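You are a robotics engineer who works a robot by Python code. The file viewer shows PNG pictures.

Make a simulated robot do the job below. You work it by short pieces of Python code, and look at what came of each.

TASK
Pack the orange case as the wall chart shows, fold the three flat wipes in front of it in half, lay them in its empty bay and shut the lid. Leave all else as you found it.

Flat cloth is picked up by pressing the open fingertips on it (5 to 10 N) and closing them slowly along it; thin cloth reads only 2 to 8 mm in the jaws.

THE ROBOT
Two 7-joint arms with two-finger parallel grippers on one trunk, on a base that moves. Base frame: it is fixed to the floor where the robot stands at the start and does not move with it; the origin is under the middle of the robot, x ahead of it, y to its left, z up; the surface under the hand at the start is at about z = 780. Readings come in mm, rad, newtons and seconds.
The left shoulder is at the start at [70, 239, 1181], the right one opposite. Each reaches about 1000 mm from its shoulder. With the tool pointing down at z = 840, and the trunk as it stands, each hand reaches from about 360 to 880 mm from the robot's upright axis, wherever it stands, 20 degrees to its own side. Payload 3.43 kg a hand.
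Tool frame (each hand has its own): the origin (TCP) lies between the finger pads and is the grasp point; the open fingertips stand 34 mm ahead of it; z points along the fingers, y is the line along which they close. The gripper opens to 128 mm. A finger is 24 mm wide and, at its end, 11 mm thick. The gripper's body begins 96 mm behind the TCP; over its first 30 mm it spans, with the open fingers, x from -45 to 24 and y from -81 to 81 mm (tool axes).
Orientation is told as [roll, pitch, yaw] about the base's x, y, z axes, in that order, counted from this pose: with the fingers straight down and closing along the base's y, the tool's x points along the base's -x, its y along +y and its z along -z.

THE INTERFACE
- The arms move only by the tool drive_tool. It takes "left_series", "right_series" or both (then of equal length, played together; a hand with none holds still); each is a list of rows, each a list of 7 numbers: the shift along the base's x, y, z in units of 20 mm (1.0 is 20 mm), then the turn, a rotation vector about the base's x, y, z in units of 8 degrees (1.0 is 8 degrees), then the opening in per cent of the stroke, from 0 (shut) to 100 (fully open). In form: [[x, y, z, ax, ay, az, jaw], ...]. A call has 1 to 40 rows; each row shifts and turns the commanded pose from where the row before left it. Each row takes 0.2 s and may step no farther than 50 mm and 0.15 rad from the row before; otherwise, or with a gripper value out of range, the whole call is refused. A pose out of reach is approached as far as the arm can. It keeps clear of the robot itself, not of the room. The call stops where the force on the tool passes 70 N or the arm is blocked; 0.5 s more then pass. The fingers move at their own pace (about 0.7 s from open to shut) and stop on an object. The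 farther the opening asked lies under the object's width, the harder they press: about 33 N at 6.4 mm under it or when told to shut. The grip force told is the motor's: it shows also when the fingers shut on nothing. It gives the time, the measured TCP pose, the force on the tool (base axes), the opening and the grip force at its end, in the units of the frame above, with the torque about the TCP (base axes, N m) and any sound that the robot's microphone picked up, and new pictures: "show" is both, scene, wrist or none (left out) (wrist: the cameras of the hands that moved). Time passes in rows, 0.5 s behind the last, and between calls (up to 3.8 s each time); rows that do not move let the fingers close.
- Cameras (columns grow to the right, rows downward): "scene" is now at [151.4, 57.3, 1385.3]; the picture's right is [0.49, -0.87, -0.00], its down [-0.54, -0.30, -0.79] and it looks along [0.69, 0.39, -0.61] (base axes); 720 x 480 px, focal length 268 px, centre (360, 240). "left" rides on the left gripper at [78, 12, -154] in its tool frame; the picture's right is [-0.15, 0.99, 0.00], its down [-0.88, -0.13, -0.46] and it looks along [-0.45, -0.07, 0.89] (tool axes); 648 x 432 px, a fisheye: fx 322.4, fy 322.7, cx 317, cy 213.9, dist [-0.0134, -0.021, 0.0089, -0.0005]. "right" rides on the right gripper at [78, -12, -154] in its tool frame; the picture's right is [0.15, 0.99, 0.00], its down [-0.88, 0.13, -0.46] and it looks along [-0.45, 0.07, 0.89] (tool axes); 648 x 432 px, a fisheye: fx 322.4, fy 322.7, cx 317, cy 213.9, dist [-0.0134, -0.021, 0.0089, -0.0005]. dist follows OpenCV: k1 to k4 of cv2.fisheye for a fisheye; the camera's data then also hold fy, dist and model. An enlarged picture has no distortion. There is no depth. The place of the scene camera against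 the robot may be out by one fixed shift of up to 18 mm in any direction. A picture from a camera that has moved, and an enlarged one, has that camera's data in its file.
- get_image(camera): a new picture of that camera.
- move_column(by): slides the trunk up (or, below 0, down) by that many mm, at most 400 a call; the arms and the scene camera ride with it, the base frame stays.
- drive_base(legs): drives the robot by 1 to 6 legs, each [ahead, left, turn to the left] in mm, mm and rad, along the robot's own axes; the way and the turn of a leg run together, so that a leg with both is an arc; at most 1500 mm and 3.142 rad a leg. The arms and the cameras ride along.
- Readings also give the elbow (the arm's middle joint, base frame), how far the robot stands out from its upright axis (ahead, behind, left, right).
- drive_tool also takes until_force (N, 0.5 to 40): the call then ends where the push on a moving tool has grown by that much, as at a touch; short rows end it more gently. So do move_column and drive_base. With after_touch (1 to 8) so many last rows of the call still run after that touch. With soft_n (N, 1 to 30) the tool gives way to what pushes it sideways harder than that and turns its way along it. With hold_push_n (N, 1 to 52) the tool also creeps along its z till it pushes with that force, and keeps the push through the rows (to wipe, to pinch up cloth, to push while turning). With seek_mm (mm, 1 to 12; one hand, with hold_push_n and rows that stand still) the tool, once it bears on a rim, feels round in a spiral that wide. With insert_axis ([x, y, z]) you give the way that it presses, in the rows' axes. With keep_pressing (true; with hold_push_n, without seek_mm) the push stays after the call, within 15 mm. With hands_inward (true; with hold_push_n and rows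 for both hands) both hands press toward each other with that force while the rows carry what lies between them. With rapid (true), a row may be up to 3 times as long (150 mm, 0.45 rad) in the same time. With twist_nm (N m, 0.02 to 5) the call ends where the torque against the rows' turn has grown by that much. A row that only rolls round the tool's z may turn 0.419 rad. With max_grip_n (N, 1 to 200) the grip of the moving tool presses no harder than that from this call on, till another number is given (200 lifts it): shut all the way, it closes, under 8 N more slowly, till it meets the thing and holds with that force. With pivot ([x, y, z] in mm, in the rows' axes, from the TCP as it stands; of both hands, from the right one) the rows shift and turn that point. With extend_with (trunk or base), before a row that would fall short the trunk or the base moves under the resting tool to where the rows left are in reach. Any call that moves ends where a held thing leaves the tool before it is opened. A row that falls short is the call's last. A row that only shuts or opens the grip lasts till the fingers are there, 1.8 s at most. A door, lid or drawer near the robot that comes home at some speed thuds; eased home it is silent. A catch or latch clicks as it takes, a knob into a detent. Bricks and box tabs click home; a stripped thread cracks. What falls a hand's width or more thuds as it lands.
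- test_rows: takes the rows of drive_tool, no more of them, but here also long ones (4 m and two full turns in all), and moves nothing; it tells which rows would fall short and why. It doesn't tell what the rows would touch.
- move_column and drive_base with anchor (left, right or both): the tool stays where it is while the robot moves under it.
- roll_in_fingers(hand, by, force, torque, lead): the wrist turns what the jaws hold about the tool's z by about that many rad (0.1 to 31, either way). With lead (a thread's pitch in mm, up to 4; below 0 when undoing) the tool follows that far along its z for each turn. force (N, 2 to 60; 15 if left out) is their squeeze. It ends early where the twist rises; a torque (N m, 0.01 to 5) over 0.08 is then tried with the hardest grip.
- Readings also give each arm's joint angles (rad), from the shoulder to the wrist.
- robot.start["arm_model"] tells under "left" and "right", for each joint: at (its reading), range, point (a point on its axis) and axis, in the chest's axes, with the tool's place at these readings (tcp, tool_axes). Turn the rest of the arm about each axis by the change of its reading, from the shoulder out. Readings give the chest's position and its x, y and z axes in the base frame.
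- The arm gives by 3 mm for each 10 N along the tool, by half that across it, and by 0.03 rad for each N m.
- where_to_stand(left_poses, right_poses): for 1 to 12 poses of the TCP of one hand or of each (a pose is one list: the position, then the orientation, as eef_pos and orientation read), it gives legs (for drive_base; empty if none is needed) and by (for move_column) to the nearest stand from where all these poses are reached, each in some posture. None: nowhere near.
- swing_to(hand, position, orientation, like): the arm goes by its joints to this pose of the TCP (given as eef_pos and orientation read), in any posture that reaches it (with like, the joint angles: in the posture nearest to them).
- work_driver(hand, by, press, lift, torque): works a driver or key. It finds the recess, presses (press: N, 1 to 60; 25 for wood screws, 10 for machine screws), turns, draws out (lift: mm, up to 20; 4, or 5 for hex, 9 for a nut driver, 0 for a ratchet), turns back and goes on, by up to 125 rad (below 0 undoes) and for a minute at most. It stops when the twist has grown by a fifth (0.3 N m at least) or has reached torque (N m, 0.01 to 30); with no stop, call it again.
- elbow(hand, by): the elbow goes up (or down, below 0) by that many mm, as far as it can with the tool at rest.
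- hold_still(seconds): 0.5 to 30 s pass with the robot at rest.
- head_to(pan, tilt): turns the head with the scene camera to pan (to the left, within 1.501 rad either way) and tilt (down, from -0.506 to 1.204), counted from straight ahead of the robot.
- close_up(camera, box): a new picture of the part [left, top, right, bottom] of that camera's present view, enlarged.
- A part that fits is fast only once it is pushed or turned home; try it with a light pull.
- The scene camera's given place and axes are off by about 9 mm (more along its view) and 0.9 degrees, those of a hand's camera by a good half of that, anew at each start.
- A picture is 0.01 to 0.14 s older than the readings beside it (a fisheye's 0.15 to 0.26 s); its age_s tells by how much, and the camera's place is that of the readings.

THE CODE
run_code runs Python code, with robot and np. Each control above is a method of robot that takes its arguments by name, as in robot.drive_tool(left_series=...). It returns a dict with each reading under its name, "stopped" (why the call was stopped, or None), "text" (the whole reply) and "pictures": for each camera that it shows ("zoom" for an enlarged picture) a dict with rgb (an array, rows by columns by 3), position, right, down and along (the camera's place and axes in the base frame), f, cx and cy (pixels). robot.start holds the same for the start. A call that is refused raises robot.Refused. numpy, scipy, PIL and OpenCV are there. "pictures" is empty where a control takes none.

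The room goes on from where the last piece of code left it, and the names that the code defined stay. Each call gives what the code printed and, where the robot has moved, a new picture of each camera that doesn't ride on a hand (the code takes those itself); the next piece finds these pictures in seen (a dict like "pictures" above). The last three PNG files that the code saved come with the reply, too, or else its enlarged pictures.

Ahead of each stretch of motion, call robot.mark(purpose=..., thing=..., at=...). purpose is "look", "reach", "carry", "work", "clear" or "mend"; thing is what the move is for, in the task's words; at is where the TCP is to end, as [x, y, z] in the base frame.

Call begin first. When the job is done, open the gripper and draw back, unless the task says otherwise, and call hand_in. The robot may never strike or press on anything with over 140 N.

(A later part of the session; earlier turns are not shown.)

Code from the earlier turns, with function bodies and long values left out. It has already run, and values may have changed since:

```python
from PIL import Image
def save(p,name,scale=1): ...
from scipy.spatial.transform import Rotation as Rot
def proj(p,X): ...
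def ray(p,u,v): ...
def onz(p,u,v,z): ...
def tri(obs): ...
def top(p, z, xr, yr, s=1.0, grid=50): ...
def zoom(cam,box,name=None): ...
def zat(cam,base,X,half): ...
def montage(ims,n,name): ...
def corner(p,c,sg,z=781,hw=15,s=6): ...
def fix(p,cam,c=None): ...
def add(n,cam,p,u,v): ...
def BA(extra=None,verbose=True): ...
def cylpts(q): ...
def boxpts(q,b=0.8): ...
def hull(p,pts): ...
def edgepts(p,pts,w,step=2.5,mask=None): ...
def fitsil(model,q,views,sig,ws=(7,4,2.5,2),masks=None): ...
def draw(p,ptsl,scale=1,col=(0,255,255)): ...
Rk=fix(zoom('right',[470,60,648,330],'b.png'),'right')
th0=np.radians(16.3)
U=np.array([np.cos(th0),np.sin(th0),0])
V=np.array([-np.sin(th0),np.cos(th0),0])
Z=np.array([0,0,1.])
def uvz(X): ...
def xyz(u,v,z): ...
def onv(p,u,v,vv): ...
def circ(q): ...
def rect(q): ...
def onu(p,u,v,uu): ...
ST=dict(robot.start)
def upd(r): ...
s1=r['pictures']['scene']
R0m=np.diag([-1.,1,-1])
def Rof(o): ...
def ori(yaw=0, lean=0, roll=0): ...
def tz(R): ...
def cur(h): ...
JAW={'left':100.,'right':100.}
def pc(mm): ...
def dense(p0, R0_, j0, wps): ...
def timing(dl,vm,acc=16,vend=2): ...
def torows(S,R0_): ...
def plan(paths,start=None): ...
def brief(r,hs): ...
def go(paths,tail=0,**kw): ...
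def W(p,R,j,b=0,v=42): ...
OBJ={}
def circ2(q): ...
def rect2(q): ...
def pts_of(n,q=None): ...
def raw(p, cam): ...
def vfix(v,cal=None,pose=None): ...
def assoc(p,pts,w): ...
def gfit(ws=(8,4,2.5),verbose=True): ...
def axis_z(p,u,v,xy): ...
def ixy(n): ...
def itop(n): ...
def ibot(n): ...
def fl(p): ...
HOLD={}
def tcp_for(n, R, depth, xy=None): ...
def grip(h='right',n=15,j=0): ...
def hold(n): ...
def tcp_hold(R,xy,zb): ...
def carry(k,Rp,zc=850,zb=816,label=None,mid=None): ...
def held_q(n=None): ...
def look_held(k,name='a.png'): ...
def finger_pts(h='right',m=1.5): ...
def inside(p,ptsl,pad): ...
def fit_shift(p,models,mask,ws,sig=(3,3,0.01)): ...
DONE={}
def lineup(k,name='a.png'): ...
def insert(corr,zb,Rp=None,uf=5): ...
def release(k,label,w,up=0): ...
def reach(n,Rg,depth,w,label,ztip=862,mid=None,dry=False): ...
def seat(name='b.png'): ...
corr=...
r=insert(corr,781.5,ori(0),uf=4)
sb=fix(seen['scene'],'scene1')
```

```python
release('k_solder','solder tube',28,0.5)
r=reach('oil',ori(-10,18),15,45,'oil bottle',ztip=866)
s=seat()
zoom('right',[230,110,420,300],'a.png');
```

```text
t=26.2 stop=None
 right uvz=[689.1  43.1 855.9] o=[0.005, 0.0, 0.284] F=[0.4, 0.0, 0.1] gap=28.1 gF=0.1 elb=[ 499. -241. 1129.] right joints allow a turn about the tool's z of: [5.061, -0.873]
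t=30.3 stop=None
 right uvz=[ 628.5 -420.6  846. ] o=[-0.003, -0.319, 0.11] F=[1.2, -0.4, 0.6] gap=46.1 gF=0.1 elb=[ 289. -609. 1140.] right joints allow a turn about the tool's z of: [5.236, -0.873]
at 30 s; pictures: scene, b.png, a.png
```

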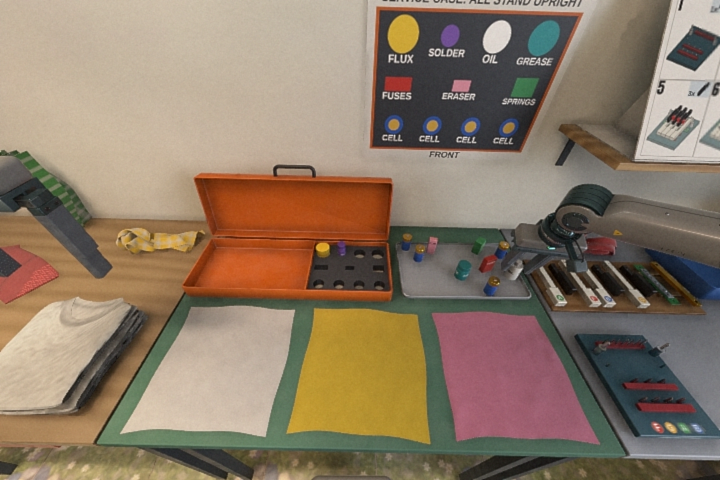

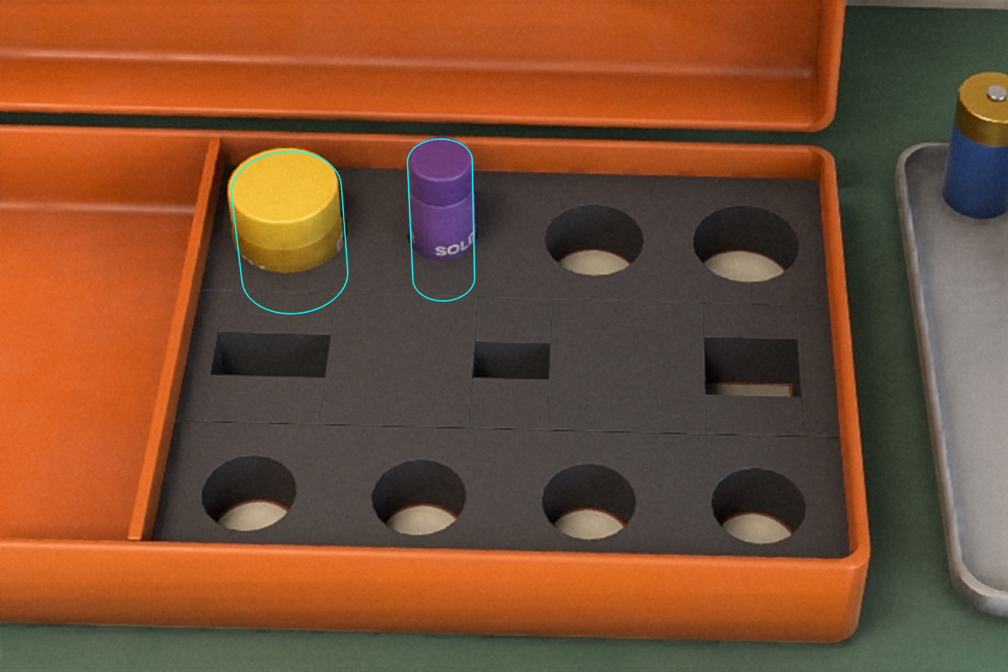

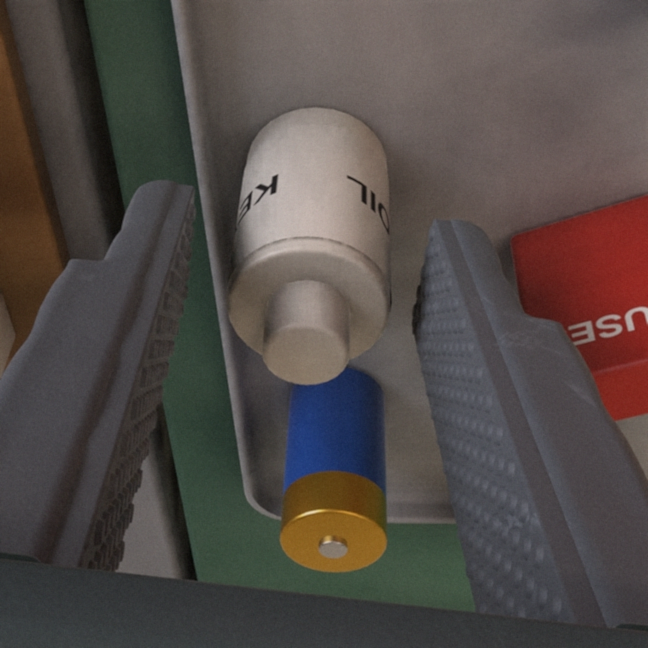

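```python
def placeR(yaw=0):
    R=HOLD['R']; y=R.apply([0,1.,0]); a=np.arctan2(y[1],y[0])-np.pi/2
    return Rot.from_euler('z',th0+np.radians(yaw)-a)*R
grip(); hold('oil'); Rp=placeR(0)
r=carry('k_oil',Rp,zc=856,label='oil bottle')
if r: corr,dk,di=lineup('k_oil')
```

```text
t=31.6 stop=None
 right uvz=[ 628.3 -420.3  846.1] o=[-0.004, -0.316, 0.11] F=[1.2, -0.6, 0.7] gap=30.0 gF=12.6 elb=[ 290. -608. 1141.] right joints allow a turn about the tool's z of: [5.236, -0.873]
off (tool-ish) [-10.    1.  -63.2]
t=35.3 stop=None
 right uvz=[679.1  -7.1 878.9] o=[0.003, -0.312, 0.283] F=[1.1, -0.5, 0.3] gap=29.8 gF=16.3 elb=[ 491. -327. 1141.] right joints allow a turn about the tool's z of: [5.411, -1.222]
pocket shift [ 1.68  0.49 -0.  ] (439, 0.9) part shift [ 0.42  0.05 -0.  ] (123, 0.9) corr [ 1.01 -0.3   0.  ]
at 35 s; pictures: scene, a.png
```

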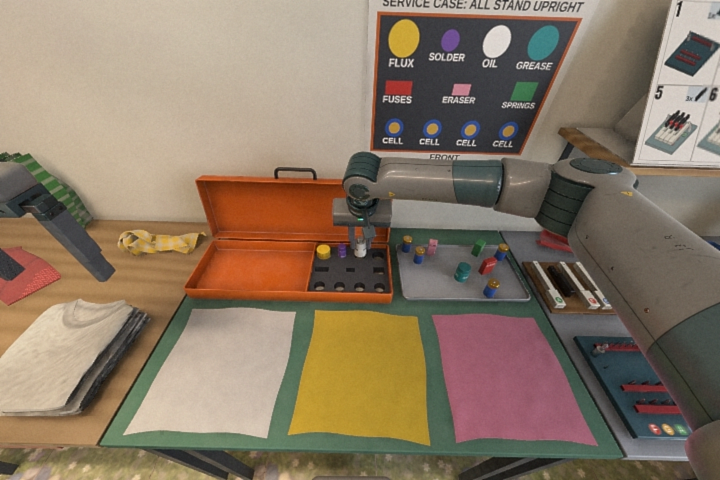

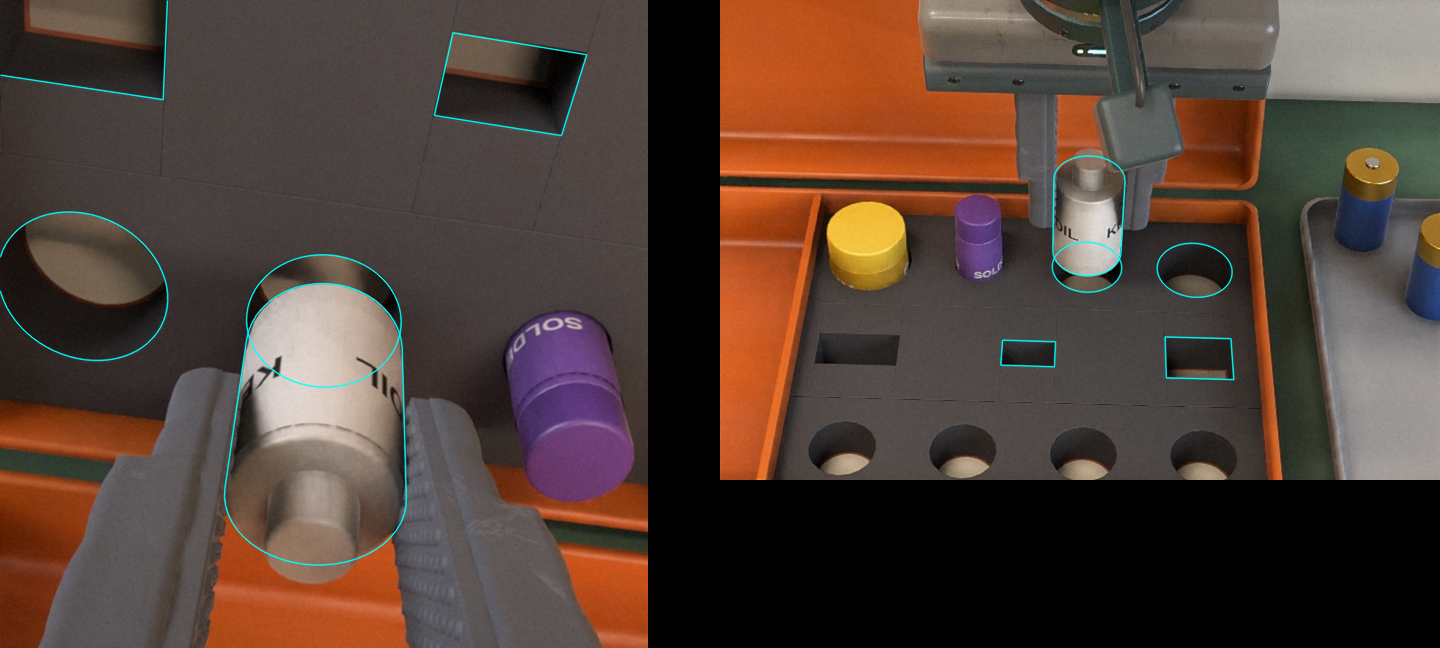

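```python
r=insert(corr,781.5,None,uf=4); print(held_q().round(1))
```

```text
t=37.6 stop=stopped in row 7 (right hand): the force on the tool changed by as much as was asked; the commanded pose now lies on the row's line, as far along as the tool got
 right uvz=[680.5  -7.5 847.2] o=[0.003, -0.312, 0.283] F=[1.0, -0.4, 0.8] gap=29.8 gF=15.9 elb=[ 490. -324. 1123.] right joints allow a turn about the tool's z of: [5.411, -1.222] stopped in row 7 (right hand): the force on the tool changed by as much as was asked; the commanded pose now lies on the row's line, as far along as the tool got
[664.6 186.7  15.9 784.  829.3]
at 38 s; pictures: scene
```

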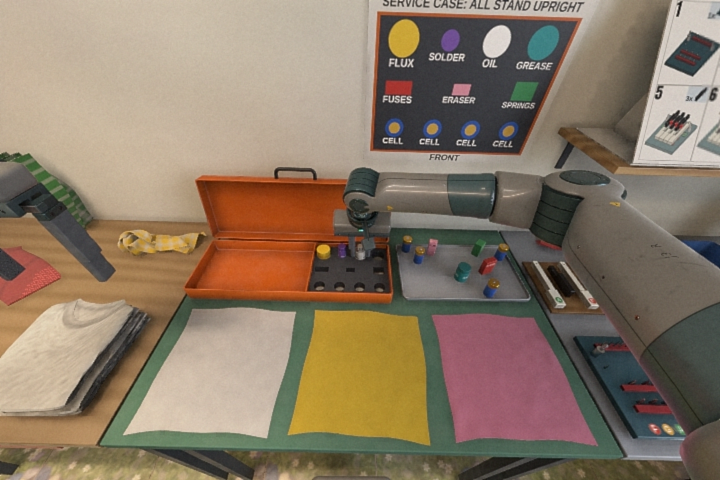

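```python
release('k_oil','oil bottle',37,0.5)
r=reach('grease',ori(0),10,48,'grease jar',ztip=866)
s=seat()
if r and r['stopped'] is None:
    grip(); hold('grease'); Rp=placeR(0)
    if ST['right_finger_gap']>28:
        r=carry('k_grease',Rp,zc=856,label='grease jar')
        if r: corr,dk,di=lineup('k_grease')
```

```text
t=38.4 stop=None
 right uvz=[680.3  -7.1 847.8] o=[0.002, -0.312, 0.283] F=[0.9, -0.7, 0.6] gap=36.7 gF=0.0 elb=[ 490. -324. 1124.] right joints allow a turn about the tool's z of: [5.411, -1.222]
t=41.4 stop=None
 right uvz=[ 633.1 -283.7  852.4] o=[0.0, -0.005, 0.288] F=[0.4, -0.2, 0.8] gap=48.7 gF=0.1 elb=[ 392. -522. 1136.] right joints allow a turn about the tool's z of: [5.236, -0.698]
t=42.7 stop=None
 right uvz=[ 633.  -284.   852.5] o=[-0.002, -0.003, 0.288] F=[0.2, -0.2, 0.4] gap=32.6 gF=12.5 elb=[ 392. -522. 1136.] right joints allow a turn about the tool's z of: [5.236, -0.698]
off (tool-ish) [  0.8   0.7 -69.8]
t=45.6 stop=None
 right uvz=[688.5 -57.9 885.8] o=[-0.002, -0.003, 0.288] F=[0.3, 0.2, 0.2] gap=32.6 gF=12.2 elb=[ 489. -336. 1147.] right joints allow a turn about the tool's z of: [5.061, -0.873]
pocket shift [ 0.49  0.29 -0.  ] (205, 0.94) part shift [-0.6   0.63  0.  ] (108, 0.75) corr [ 0.13 -0.89  0.  ]
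at 46 s; pictures: scene, b.png, a.png
```

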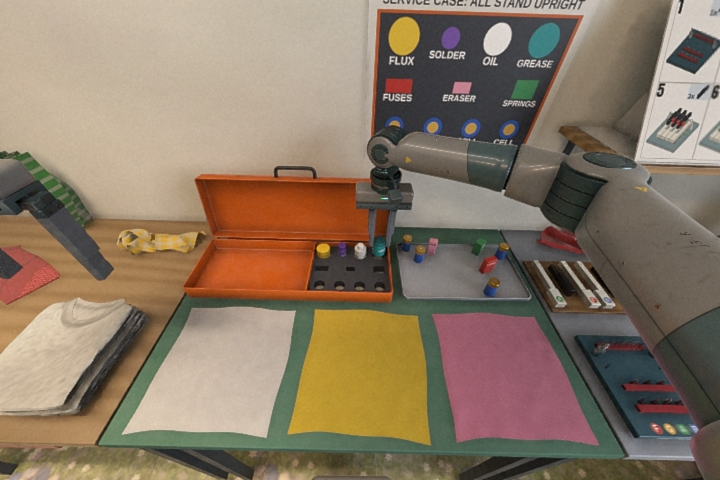

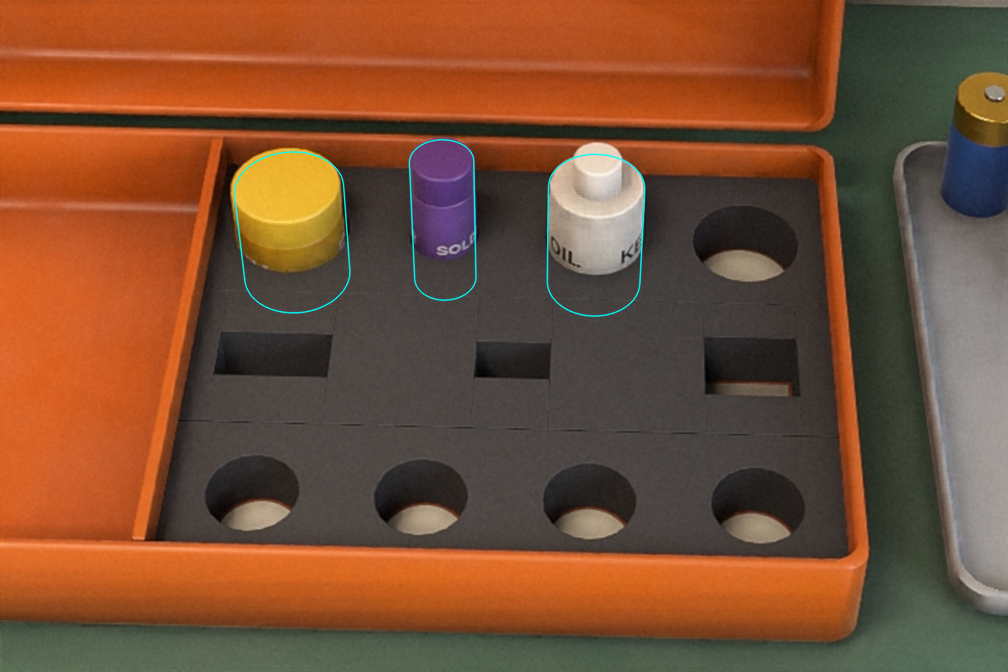

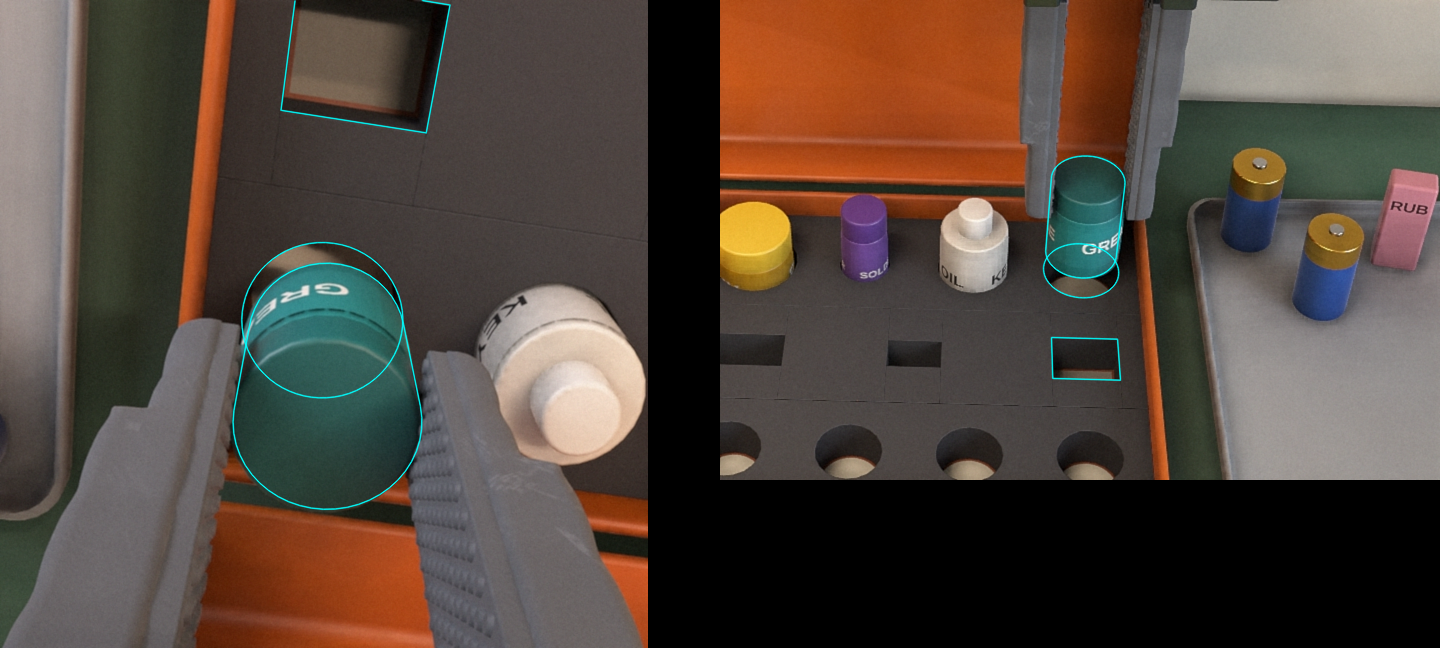

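```python
r=insert(corr,786,None,uf=4); print(held_q().round(1))
if held_q()[-2]<791:
    release('k_grease','grease jar',38.5,0.5)
    r=reach('fuse',ori(OBJ['fuse'][1][2]-16.3),12,48,'fuses box',ztip=866)
    s=seat()
    if r and r['stopped'] is None:
        grip(); hold('fuse'); Rp=placeR(-0.1)
        if ST['right_finger_gap']>28:
            r=carry('k_fuse',Rp,zc=848,label='fuses box')
            if r: corr,dk,di=lineup('k_fuse')
```

```text
t=47.5 stop=None
 right uvz=[688.4 -58.6 855.5] o=[-0.002, -0.002, 0.288] F=[0.6, -0.1, -0.1] gap=32.6 gF=12.2 elb=[ 489. -334. 1130.] right joints allow a turn about the tool's z of: [5.061, -0.873]
[678.1 137.1  16.5 785.7 831.3]
t=48.0 stop=None
 right uvz=[688.4 -58.7 855.4] o=[-0.004, -0.002, 0.281] F=[0.5, 0.1, 0.4] gap=38.6 gF=0.1 elb=[ 489. -334. 1130.] right joints allow a turn about the tool's z of: [5.061, -0.873]
t=51.1 stop=None
 right uvz=[ 657.1 -358.8  855.3] o=[0.004, -0.005, 0.668] F=[0.0, 0.1, 0.0] gap=47.5 gF=0.1 elb=[ 372. -543. 1143.] right joints allow a turn about the tool's z of: [5.76, 0.0]
t=52.4 stop=None
 right uvz=[ 657.1 -358.8  855.3] o=[0.002, -0.002, 0.669] F=[0.4, 0.0, 1.9] gap=33.4 gF=13.1 elb=[ 374. -543. 1143.] right joints allow a turn about the tool's z of: [5.76, 0.0]
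off (tool-ish) [  0.6   0.1 -72.6]
t=56.0 stop=None
 right uvz=[633.3  94.8 888.4] o=[0.005, -0.005, 0.288] F=[0.6, 0.3, 0.3] gap=33.1 gF=13.2 elb=[ 500. -221. 1149.] right joints allow a turn about the tool's z of: [4.887, -1.047]
pocket shift [ 0.54  1.64 -0.  ] (279, 0.67) part shift [-0.61  0.3   0.  ] (119, 0.89) corr [0.89 0.46 0.  ]
at 56 s; pictures: scene, b.png, a.png
```

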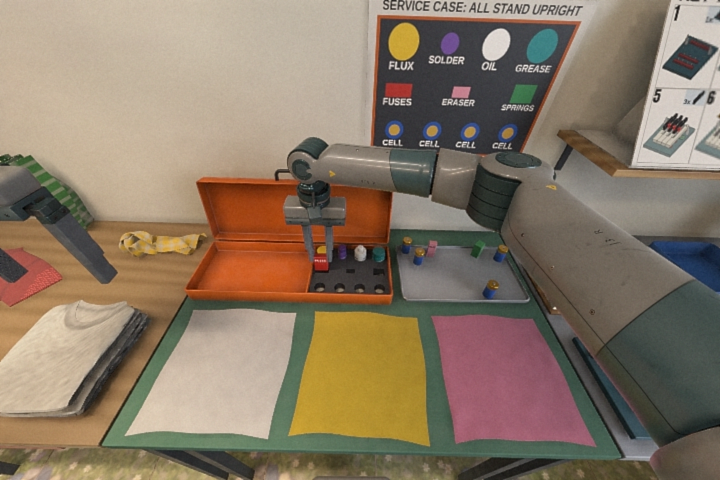

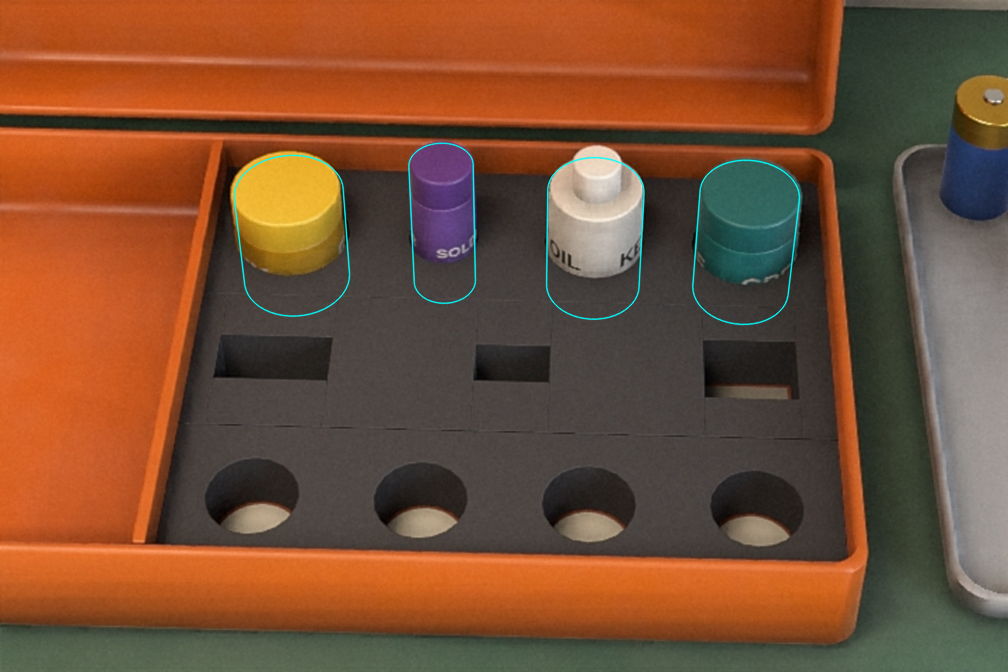

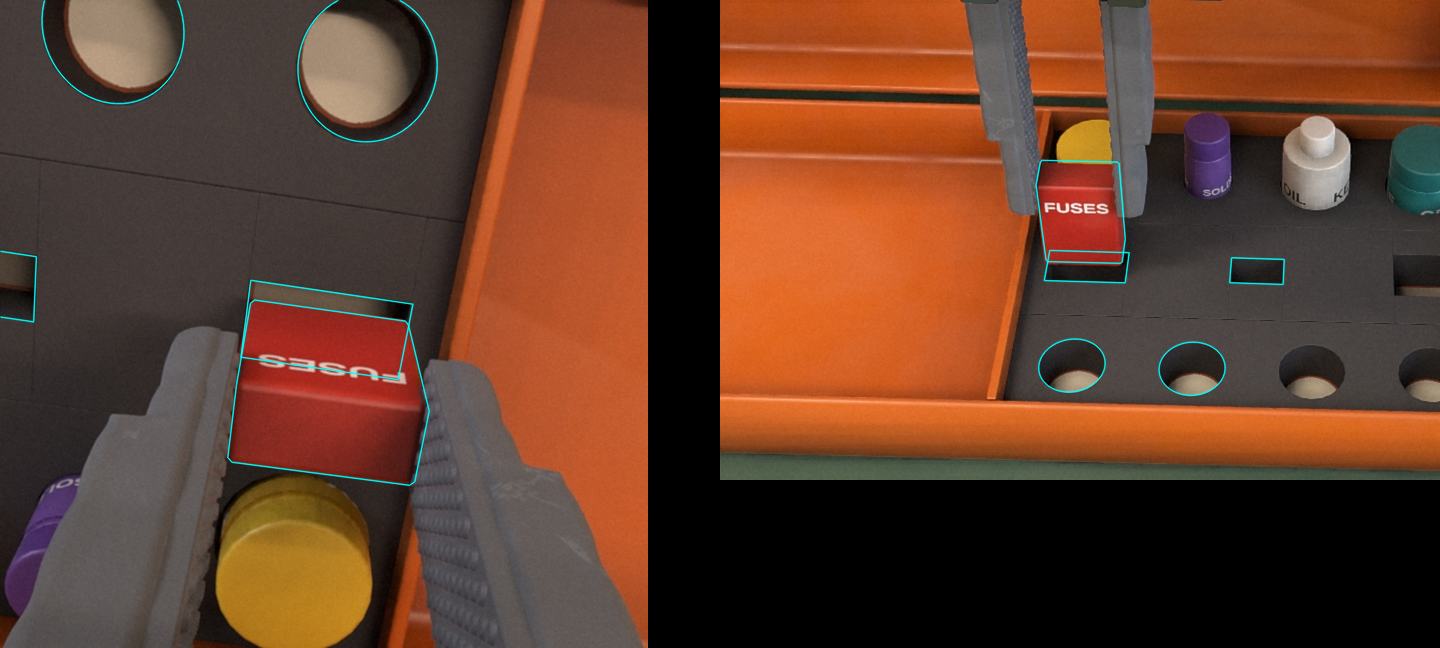

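```python
r=insert(corr,782,None,uf=4); print(held_q().round(1))
if held_q()[-2]<789:
    release('k_fuse','fuses box',41,0.5)
    r=reach('rub',ori(OBJ['rub'][1][2]-16.3),17,35,'eraser',ztip=866)
    s=seat()
    if r and r['stopped'] is None:
        grip(); hold('rub'); Rp=placeR(-0.1)
        if ST['right_finger_gap']>18:
            r=carry('k_rub',Rp,zc=856,label='eraser')
            if r: corr,dk,di=lineup('k_rub')
```

```text
t=58.3 stop=stopped in row 7 (right hand): the force on the tool changed by as much as was asked; the commanded pose now lies on the row's line, as far along as the tool got
 right uvz=[633.9  94.9 856.4] o=[0.005, -0.004, 0.288] F=[0.3, 0.0, 0.6] gap=33.1 gF=12.6 elb=[ 498. -218. 1130.] right joints allow a turn about the tool's z of: [4.887, -1.047] stopped in row 7 (right hand): the force on the tool changed by as much as was asked; the commanded pose now lies on the row's line, as far along as the tool got
[582.6 269.6  16.5  33.5  15.3 783.8 833.2]
t=58.8 stop=None
 right uvz=[634.   94.7 856.1] o=[0.003, -0.004, 0.288] F=[0.7, -0.1, -0.1] gap=41.3 gF=0.1 elb=[ 498. -218. 1130.] right joints allow a turn about the tool's z of: [4.887, -1.047]
t=61.9 stop=None
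 right uvz=[ 722.5 -216.   855.3] o=[-0.007, 0.003, 0.106] F=[0.2, 0.2, 0.5] gap=35.3 gF=0.1 elb=[ 456. -424. 1136.] right joints allow a turn about the tool's z of: [5.236, -0.698]
t=63.3 stop=None
 right uvz=[ 722.5 -215.7  855.4] o=[-0.005, 0.002, 0.106] F=[0.3, 0.0, 2.6] gap=21.4 gF=13.7 elb=[ 456. -424. 1135.] right joints allow a turn about the tool's z of: [5.236, -0.698]
off (tool-ish) [  0.4  -0.  -72.7]
t=66.2 stop=None
 right uvz=[633.5  18.2 888.5] o=[0.002, 0.002, 0.278] F=[0.6, 0.1, 1.0] gap=21.4 gF=13.3 elb=[ 497. -294. 1150.] right joints allow a turn about the tool's z of: [4.887, -1.047]
pocket shift [ 0.8   0.71 -1.67] (361, 0.95) part shift [ 0.85  0.18 -1.31] (88, 0.96) corr [0.15 0.05 0.  ]
at 66 s; pictures: scene, b.png, a.png
```

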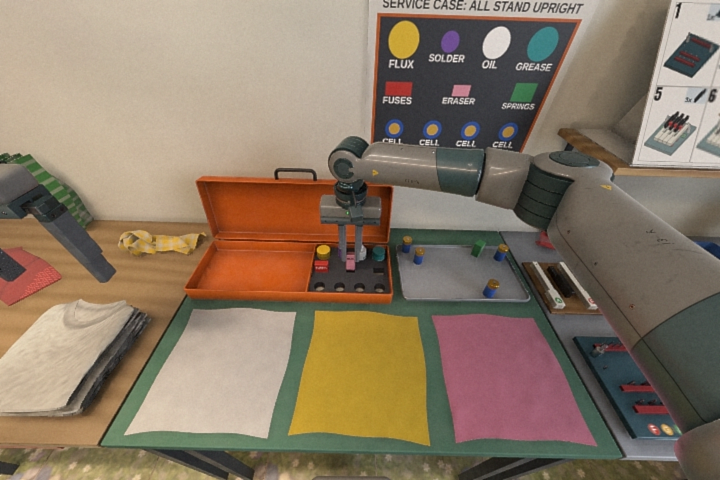

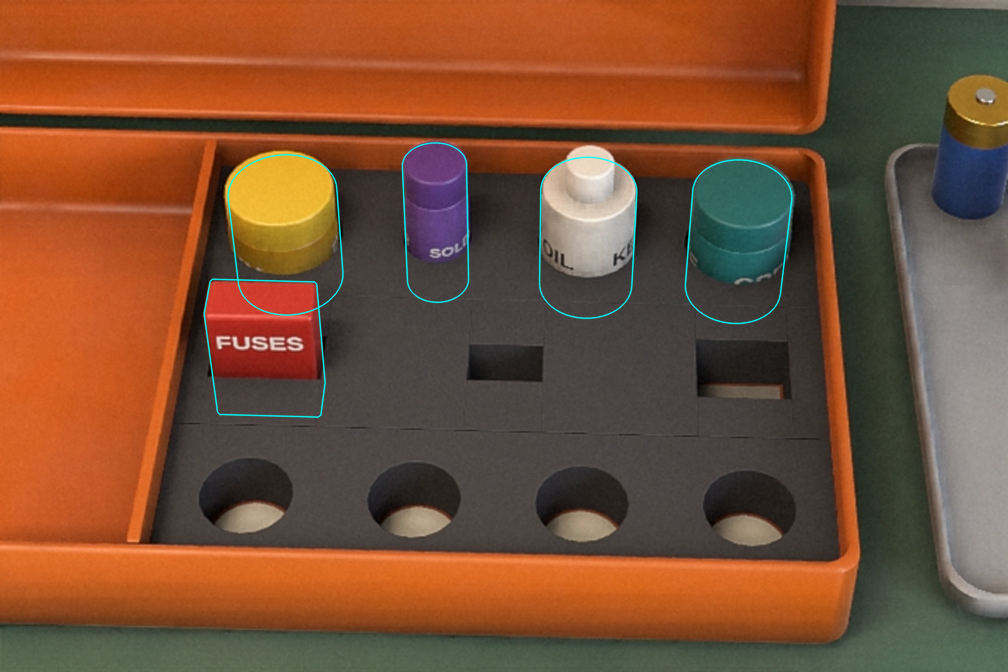

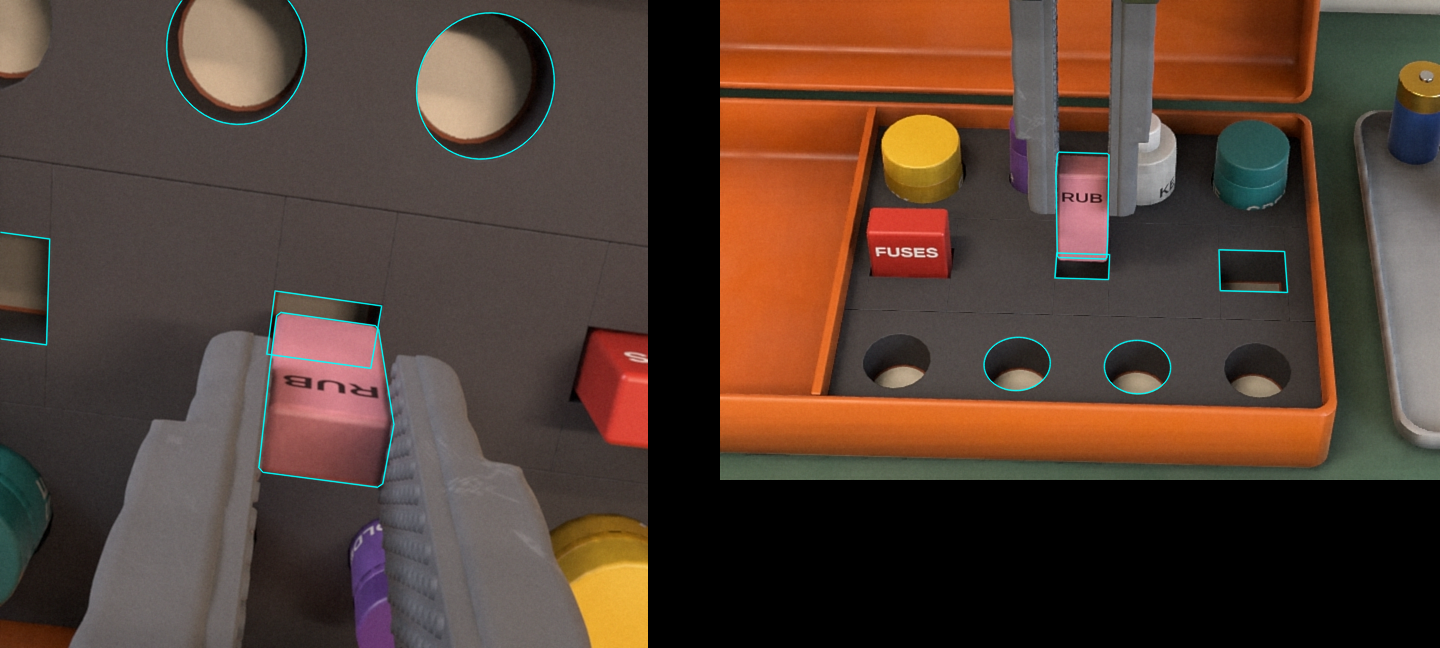

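```python
r=insert(corr,782,None,uf=4); print(held_q().round(1))
if held_q()[-2]<789:
    release('k_rub','eraser',30,0.5)
    r=reach('spring',ori(OBJ['spring'][1][2]-16.3),11,42,'springs box',ztip=862)
    s=seat()
    if r and r['stopped'] is None:
        grip(); hold('spring'); Rp=placeR(-0.1)
        if ST['right_finger_gap']>24:
            r=carry('k_spring',Rp,zc=846,label='springs box')
            if r: corr,dk,di=lineup('k_spring')
```

```text
t=68.5 stop=stopped in row 7 (right hand): the force on the tool changed by as much as was asked; the commanded pose now lies on the row's line, as far along as the tool got
 right uvz=[633.9  17.8 856.4] o=[0.002, 0.003, 0.278] F=[-0.3, 0.1, 0.9] gap=21.4 gF=12.6 elb=[ 496. -293. 1131.] right joints allow a turn about the tool's z of: [4.887, -1.047] stopped in row 7 (right hand): the force on the tool changed by as much as was asked; the commanded pose now lies on the row's line, as far along as the tool got
[603.5 195.2  15.9  21.8  12.9 783.7 837.9]
t=69.1 stop=None
 right uvz=[633.8  17.6 856.3] o=[0.002, 0.003, 0.278] F=[0.3, -0.1, 0.2] gap=30.2 gF=0.0 elb=[ 496. -293. 1131.] right joints allow a turn about the tool's z of: [4.887, -1.047]
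right hand would fall short: row 10, 11, 12, 13 (row 10: joint 7 at its end (1 is at the shoulder); short by 26.0 mm and 0.052 rad; another posture of the arm reaches the last pose; with extend_with the robot looks for a place from which the rows are in reach)
at 69 s; pictures: scene, b.png
```

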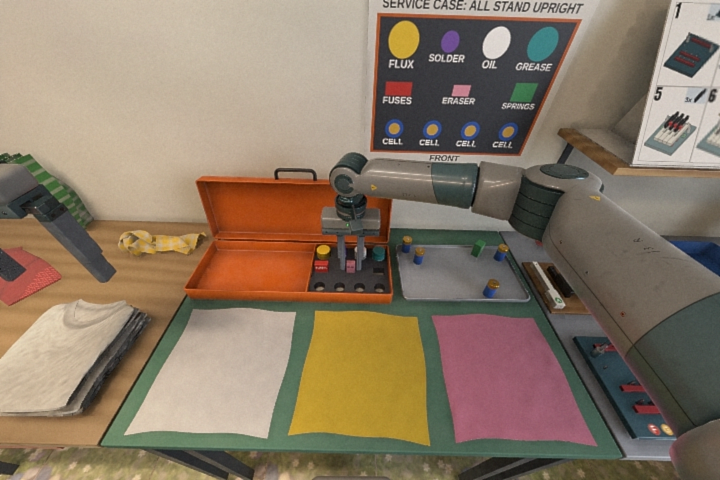

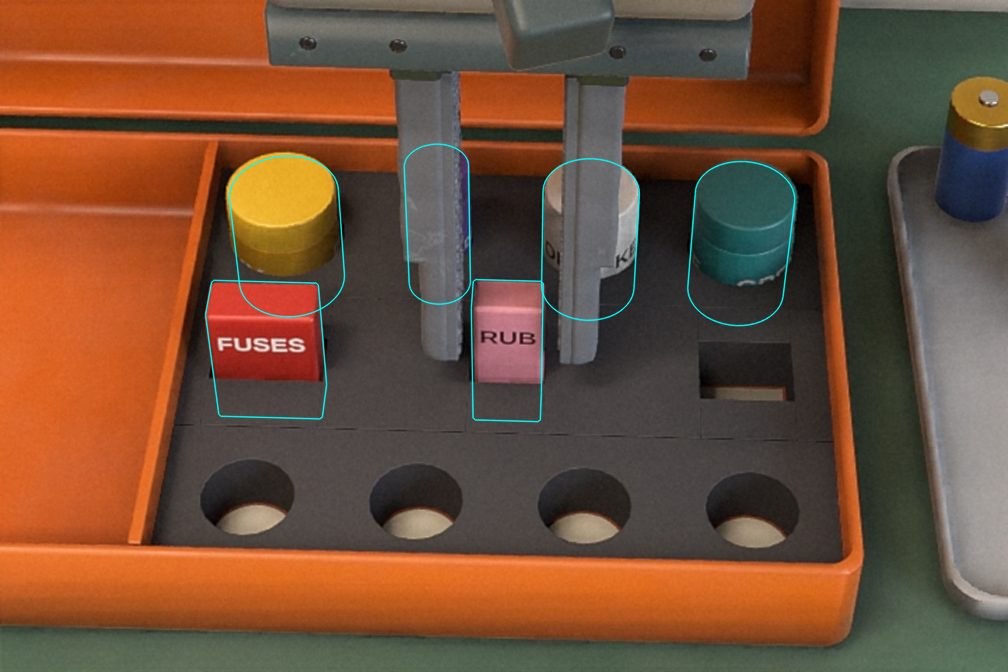

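```python
def gpts(h,gap=60):
    o=[]
    for x in(-45,-10,24):
        for y in np.linspace(-81,81,9):
            for z in(-96,-125,-150): o.append((x,y,z))
    for z in np.linspace(-150,-290,8):
        for a in np.linspace(0,6.28,12): o.append((52*np.cos(a),52*np.sin(a),z))
    cy=-12 if h=='right' else 12
    for x in(55,108):
        for y in(-25,25):
            for z in(-140,-195): o.append((x,cy+y,z))
    for z in np.linspace(-96,34,8):
        for x in(-12,12):
            for y in(-1,1): o.append((x,y*(gap/2+(11 if z>10 else 20)),z))
    return np.array(o)@R0m
Bm=np.stack([U,V,Z],1)
def boxd(P,lo,hi):
    d=np.maximum(np.array(lo)-P,P-np.array(hi)); return np.linalg.norm(np.maximum(d,0),axis=1)+np.minimum(d.max(1),0)
LID=[101.3]
def clear(h,rows,start=None):
    pos,R=start or cur(h); out={'lid':1e9,'shelf':1e9,'wall':1e9}
    for r_ in rows:
        for k in range(3):
            pos=pos+np.array(r_[:3])*20/3; R=Rot.from_rotvec(np.radians(np.array(r_[3:6])*8/3))*R
            Q=(pos+R.apply(gpts(h,r_[6]*1.28)))@Bm; a=np.radians(LID[0]); du=Q[:,0]-722; dz=Q[:,2]-823
            L_=np.c_[-du*np.cos(a)+dz*np.sin(a),Q[:,1],du*np.sin(a)+dz*np.cos(a)]
            out['lid']=min(out['lid'],boxd(L_,[0,-90,0],[178,424,36]).min())
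            out['shelf']=min(out['shelf'],boxd(Q,[636,-1200,1098],[850,-495,1400]).min()); out['wall']=min(out['wall'],(843-Q[:,0]).min())
    return {k:round(float(v)) for k,v in out.items()}
def reach(n,Rg,depth,w,label,ztip=862,mid=None,dry=False):
    pos,R=cur('right'); g=tcp_for(n,Rg,depth); tip=pos+34*tz(R); gt=g+34*tz(Rg)
    w_=[W(pos+[0,0,ztip-tip[2]],R,JAW['right'],18,30)]+(mid or [])+[W(g+[0,0,ztip-gt[2]+6],Rg,pc(w),20,42),W(g,Rg,pc(w),0,20)]
    rows=plan({'right':w_}); t=robot.test_rows(**rows); c=clear('right',rows['right_series']); print(c)
    if 'every row is in reach' not in t['text'] or dry or min(c.values())<10: print(t['text']); return None
    robot.mark(purpose='reach',thing=label,at=fl(g))
    return go({'right':w_})
def carry(k,Rp,zc=850,zb=816,label=None,mid=None,dry=False):
    pos,R=cur('right'); b=pos+R.apply(HOLD['off']); kxy=ixy(k)+(0.6*U+0.5*V)[:2]
    end=tcp_hold(Rp,kxy,zb)
    w=[W(tcp_hold(R,b[:2],zc),R,0,22,30)]+(mid or [])+[W(tcp_hold(Rp,kxy,zc),Rp,0,20,42),W(end,Rp,0,0,18)]
    rows=plan({'right':w}); t=robot.test_rows(**rows); c=clear('right',rows['right_series']); print(c)
    if 'every row is in reach' not in t['text'] or dry or min(c.values())<10: print(t['text']); return None
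    robot.mark(purpose='carry',thing=label,at=fl(tcp_hold(Rp,kxy,784)))
    return go({'right':w})
ys=OBJ['spring'][1][2]-16.3-90
r=reach('spring',ori(ys),15,36,'springs box',ztip=862,mid=[W(xyz(655,-170,900),ori(-18),pc(36),80)])
s=seat()
if r: zoom('right',[230,110,420,300],'a.png');
```

```text
{'lid': 31, 'shelf': 76, 'wall': 24}
t=72.6 stop=None
 right uvz=[ 730.9 -357.   847.3] o=[0.0, -0.002, -0.476] F=[0.2, 0.4, 0.8] gap=36.2 gF=0.0 elb=[ 419. -488. 1135.] right joints allow a turn about the tool's z of: [4.887, -1.047]
at 73 s; pictures: scene, b.png, a.png
```

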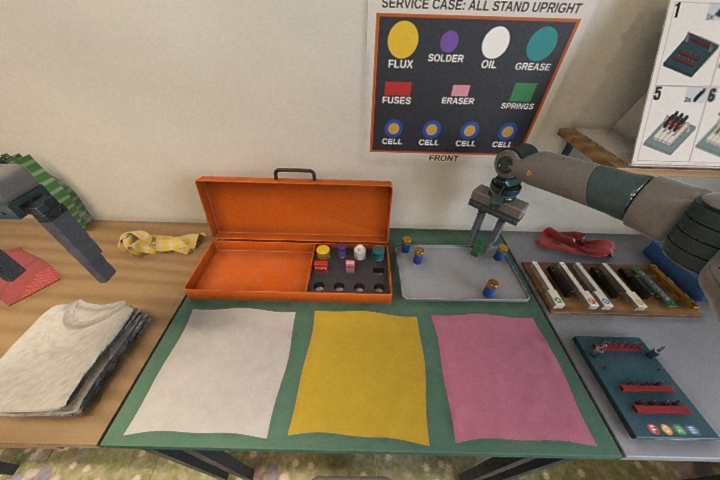

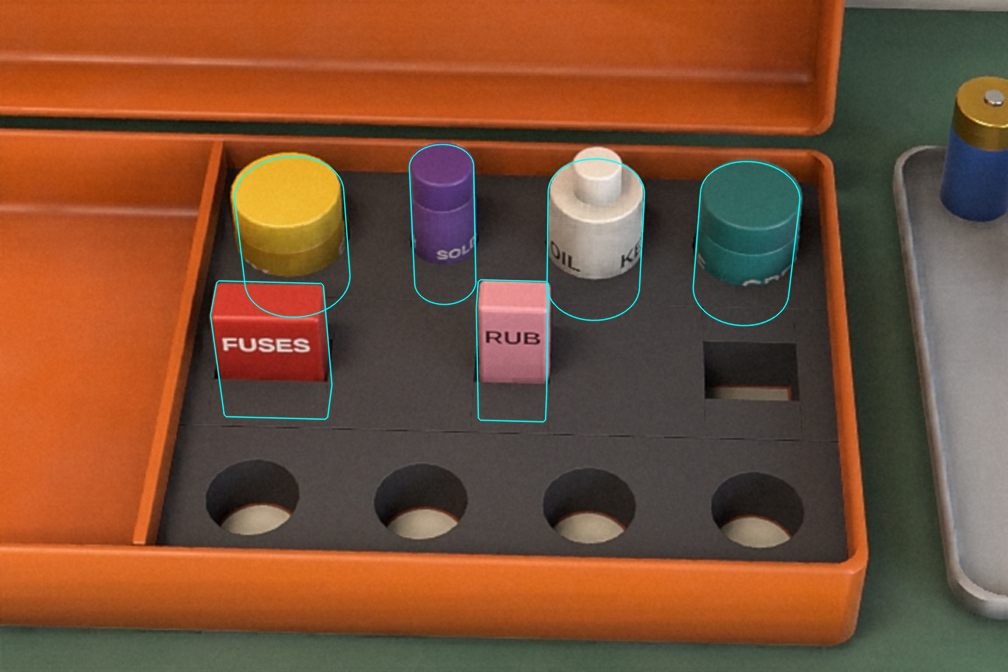

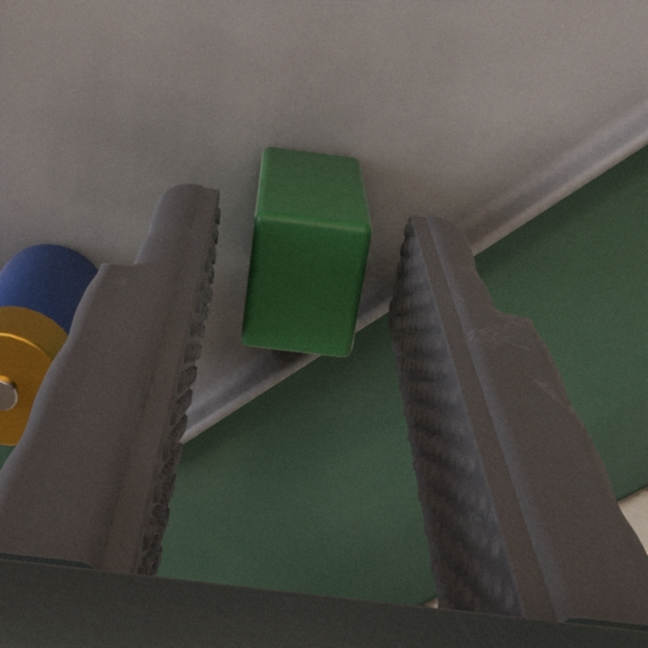

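```python
def held_q(n=None):
    n=n or HOLD['n']; pos,R=cur('right'); b=pos+R.apply(HOLD['off']); q=OBJ[n][1].copy(); h=q[-1]-q[-2]
    q[:2]=b[:2]; q[-2]=b[2]; q[-1]=b[2]+h
    if OBJ[n][0]=='b': q[2]=np.degrees(ST['right_orientation'][2])+(90 if n=='spring' else 0)
    return q
grip(); hold('spring'); Rp=placeR(-90.1)
if ST['right_finger_gap']>18:
    r=carry('k_spring',Rp,zc=848,label='springs box',mid=[W(xyz(645,-200,914),ori(-72),0,80)])
    if r: corr,dk,di=lineup('k_spring')
```

```text
t=73.8 stop=None
 right uvz=[ 731.1 -356.8  847.2] o=[-0.003, 0.0, -0.476] F=[0.9, -0.2, 0.8] gap=21.4 gF=12.4 elb=[ 419. -487. 1135.] right joints allow a turn about the tool's z of: [4.887, -1.047]
off (tool-ish) [ -0.4   0.  -64.5]
{'lid': 36, 'shelf': 69, 'wall': 23}
t=77.0 stop=None
 right uvz=[634.7 -56.9 880.7] o=[-0.005, 0.0, -1.283] F=[0.3, 0.1, 0.0] gap=21.4 gF=12.3 elb=[ 482. -361. 1142.] right joints allow a turn about the tool's z of: [3.316, -2.618]
pocket shift [-0.75  0.17 -0.  ] (253, 0.97) part shift [-1.17 -1.67 -0.  ] (93, 0.98) corr [-0.22 -0.12  0.  ]
at 77 s; pictures: scene, a.png
```

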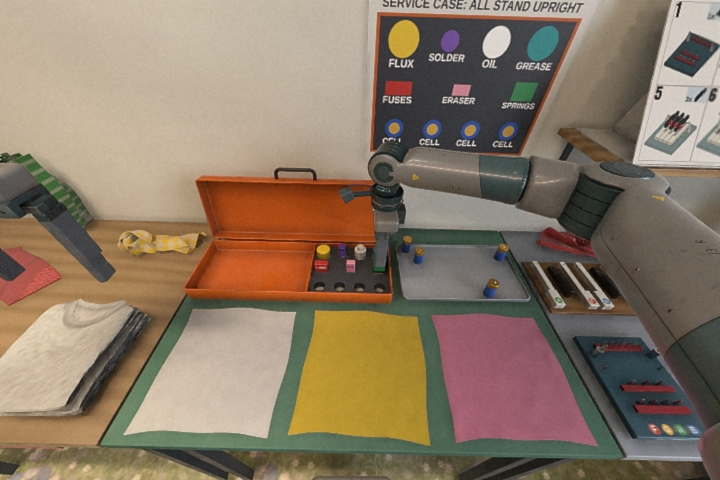

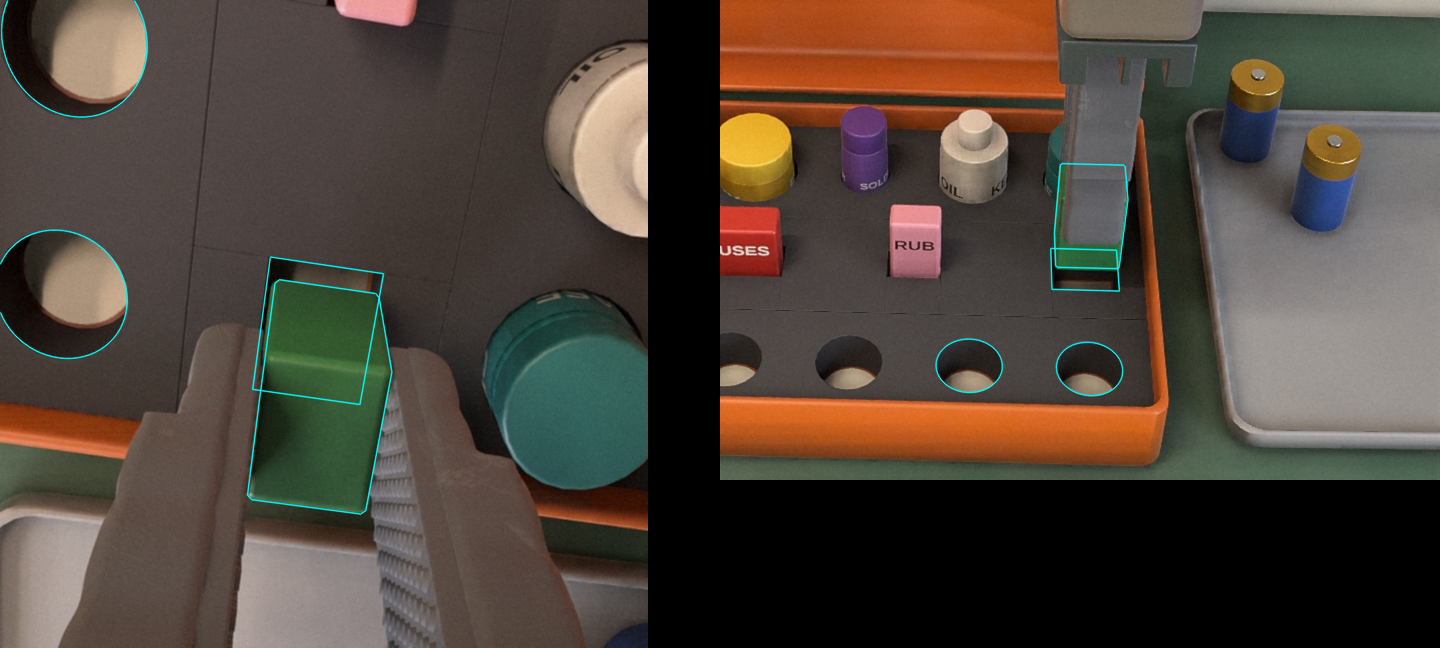

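```python
r=insert(corr,782,None,uf=4); print(held_q().round(1))
if held_q()[-2]<789:
    release('k_spring','springs box',29,0.5)
    r=reach('c3',ori(-35),9.5,42,'cell',ztip=858)
    s=seat()
    if r and r['stopped'] is None:
        grip(); hold('c3'); Rp=placeR(0)
        if ST['right_finger_gap']>21:
            r=carry('k_P1',Rp,zc=846,label='cell')
            if r: corr,dk,di=lineup('k_P1')
```

```text
t=79.3 stop=stopped in row 7 (right hand): the force on the tool changed by as much as was asked; the commanded pose now lies on the row's line, as far along as the tool got
 right uvz=[634.6 -58.1 848.2] o=[-0.005, 0.002, -1.283] F=[0.8, -0.1, 0.7] gap=21.4 gF=12.6 elb=[ 480. -360. 1123.] right joints allow a turn about the tool's z of: [3.316, -2.618] stopped in row 7 (right hand): the force on the tool changed by as much as was asked; the commanded pose now lies on the row's line, as far along as the tool got
[624.9 122.7  16.5  27.8  21.1 783.7 828.5]
t=79.8 stop=None
 right uvz=[634.5 -58.3 848.1] o=[-0.007, 0.0, -1.283] F=[0.5, -0.1, 0.6] gap=29.3 gF=0.1 elb=[ 480. -360. 1123.] right joints allow a turn about the tool's z of: [3.316, -2.618]
{'lid': 30, 'shelf': 107, 'wall': 126}
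t=82.9 stop=None
 right uvz=[ 583.4 -343.   853.8] o=[0.0, -0.002, -0.33] F=[0.0, 0.1, 0.8] gap=41.3 gF=0.1 elb=[ 338. -574. 1143.] right joints allow a turn about the tool's z of: [4.712, -1.222]
t=84.8 stop=None
 right uvz=[ 583.  -343.   854.1] o=[0.005, 0.002, -0.33] F=[0.7, -0.3, 0.4] gap=24.7 gF=16.0 elb=[ 337. -575. 1142.] right joints allow a turn about the tool's z of: [4.712, -1.222]
off (tool-ish) [  0.9   0.1 -71.4]
{'lid': 107, 'shelf': 99, 'wall': 177}
t=88.5 stop=None
 right uvz=[579.3  95.5 887.3] o=[0.002, -0.003, 0.283] F=[0.4, 0.4, 0.0] gap=24.7 gF=16.0 elb=[ 501. -237. 1147.] right joints allow a turn about the tool's z of: [4.712, -1.222]
pocket shift [ 0.97  1.48 -0.  ] (186, 0.91) part shift [-0.29  0.24 -0.  ] (53, 0.93) corr [-0.16 -0.06  0.  ]
at 89 s; pictures: scene, b.png, a.png
```

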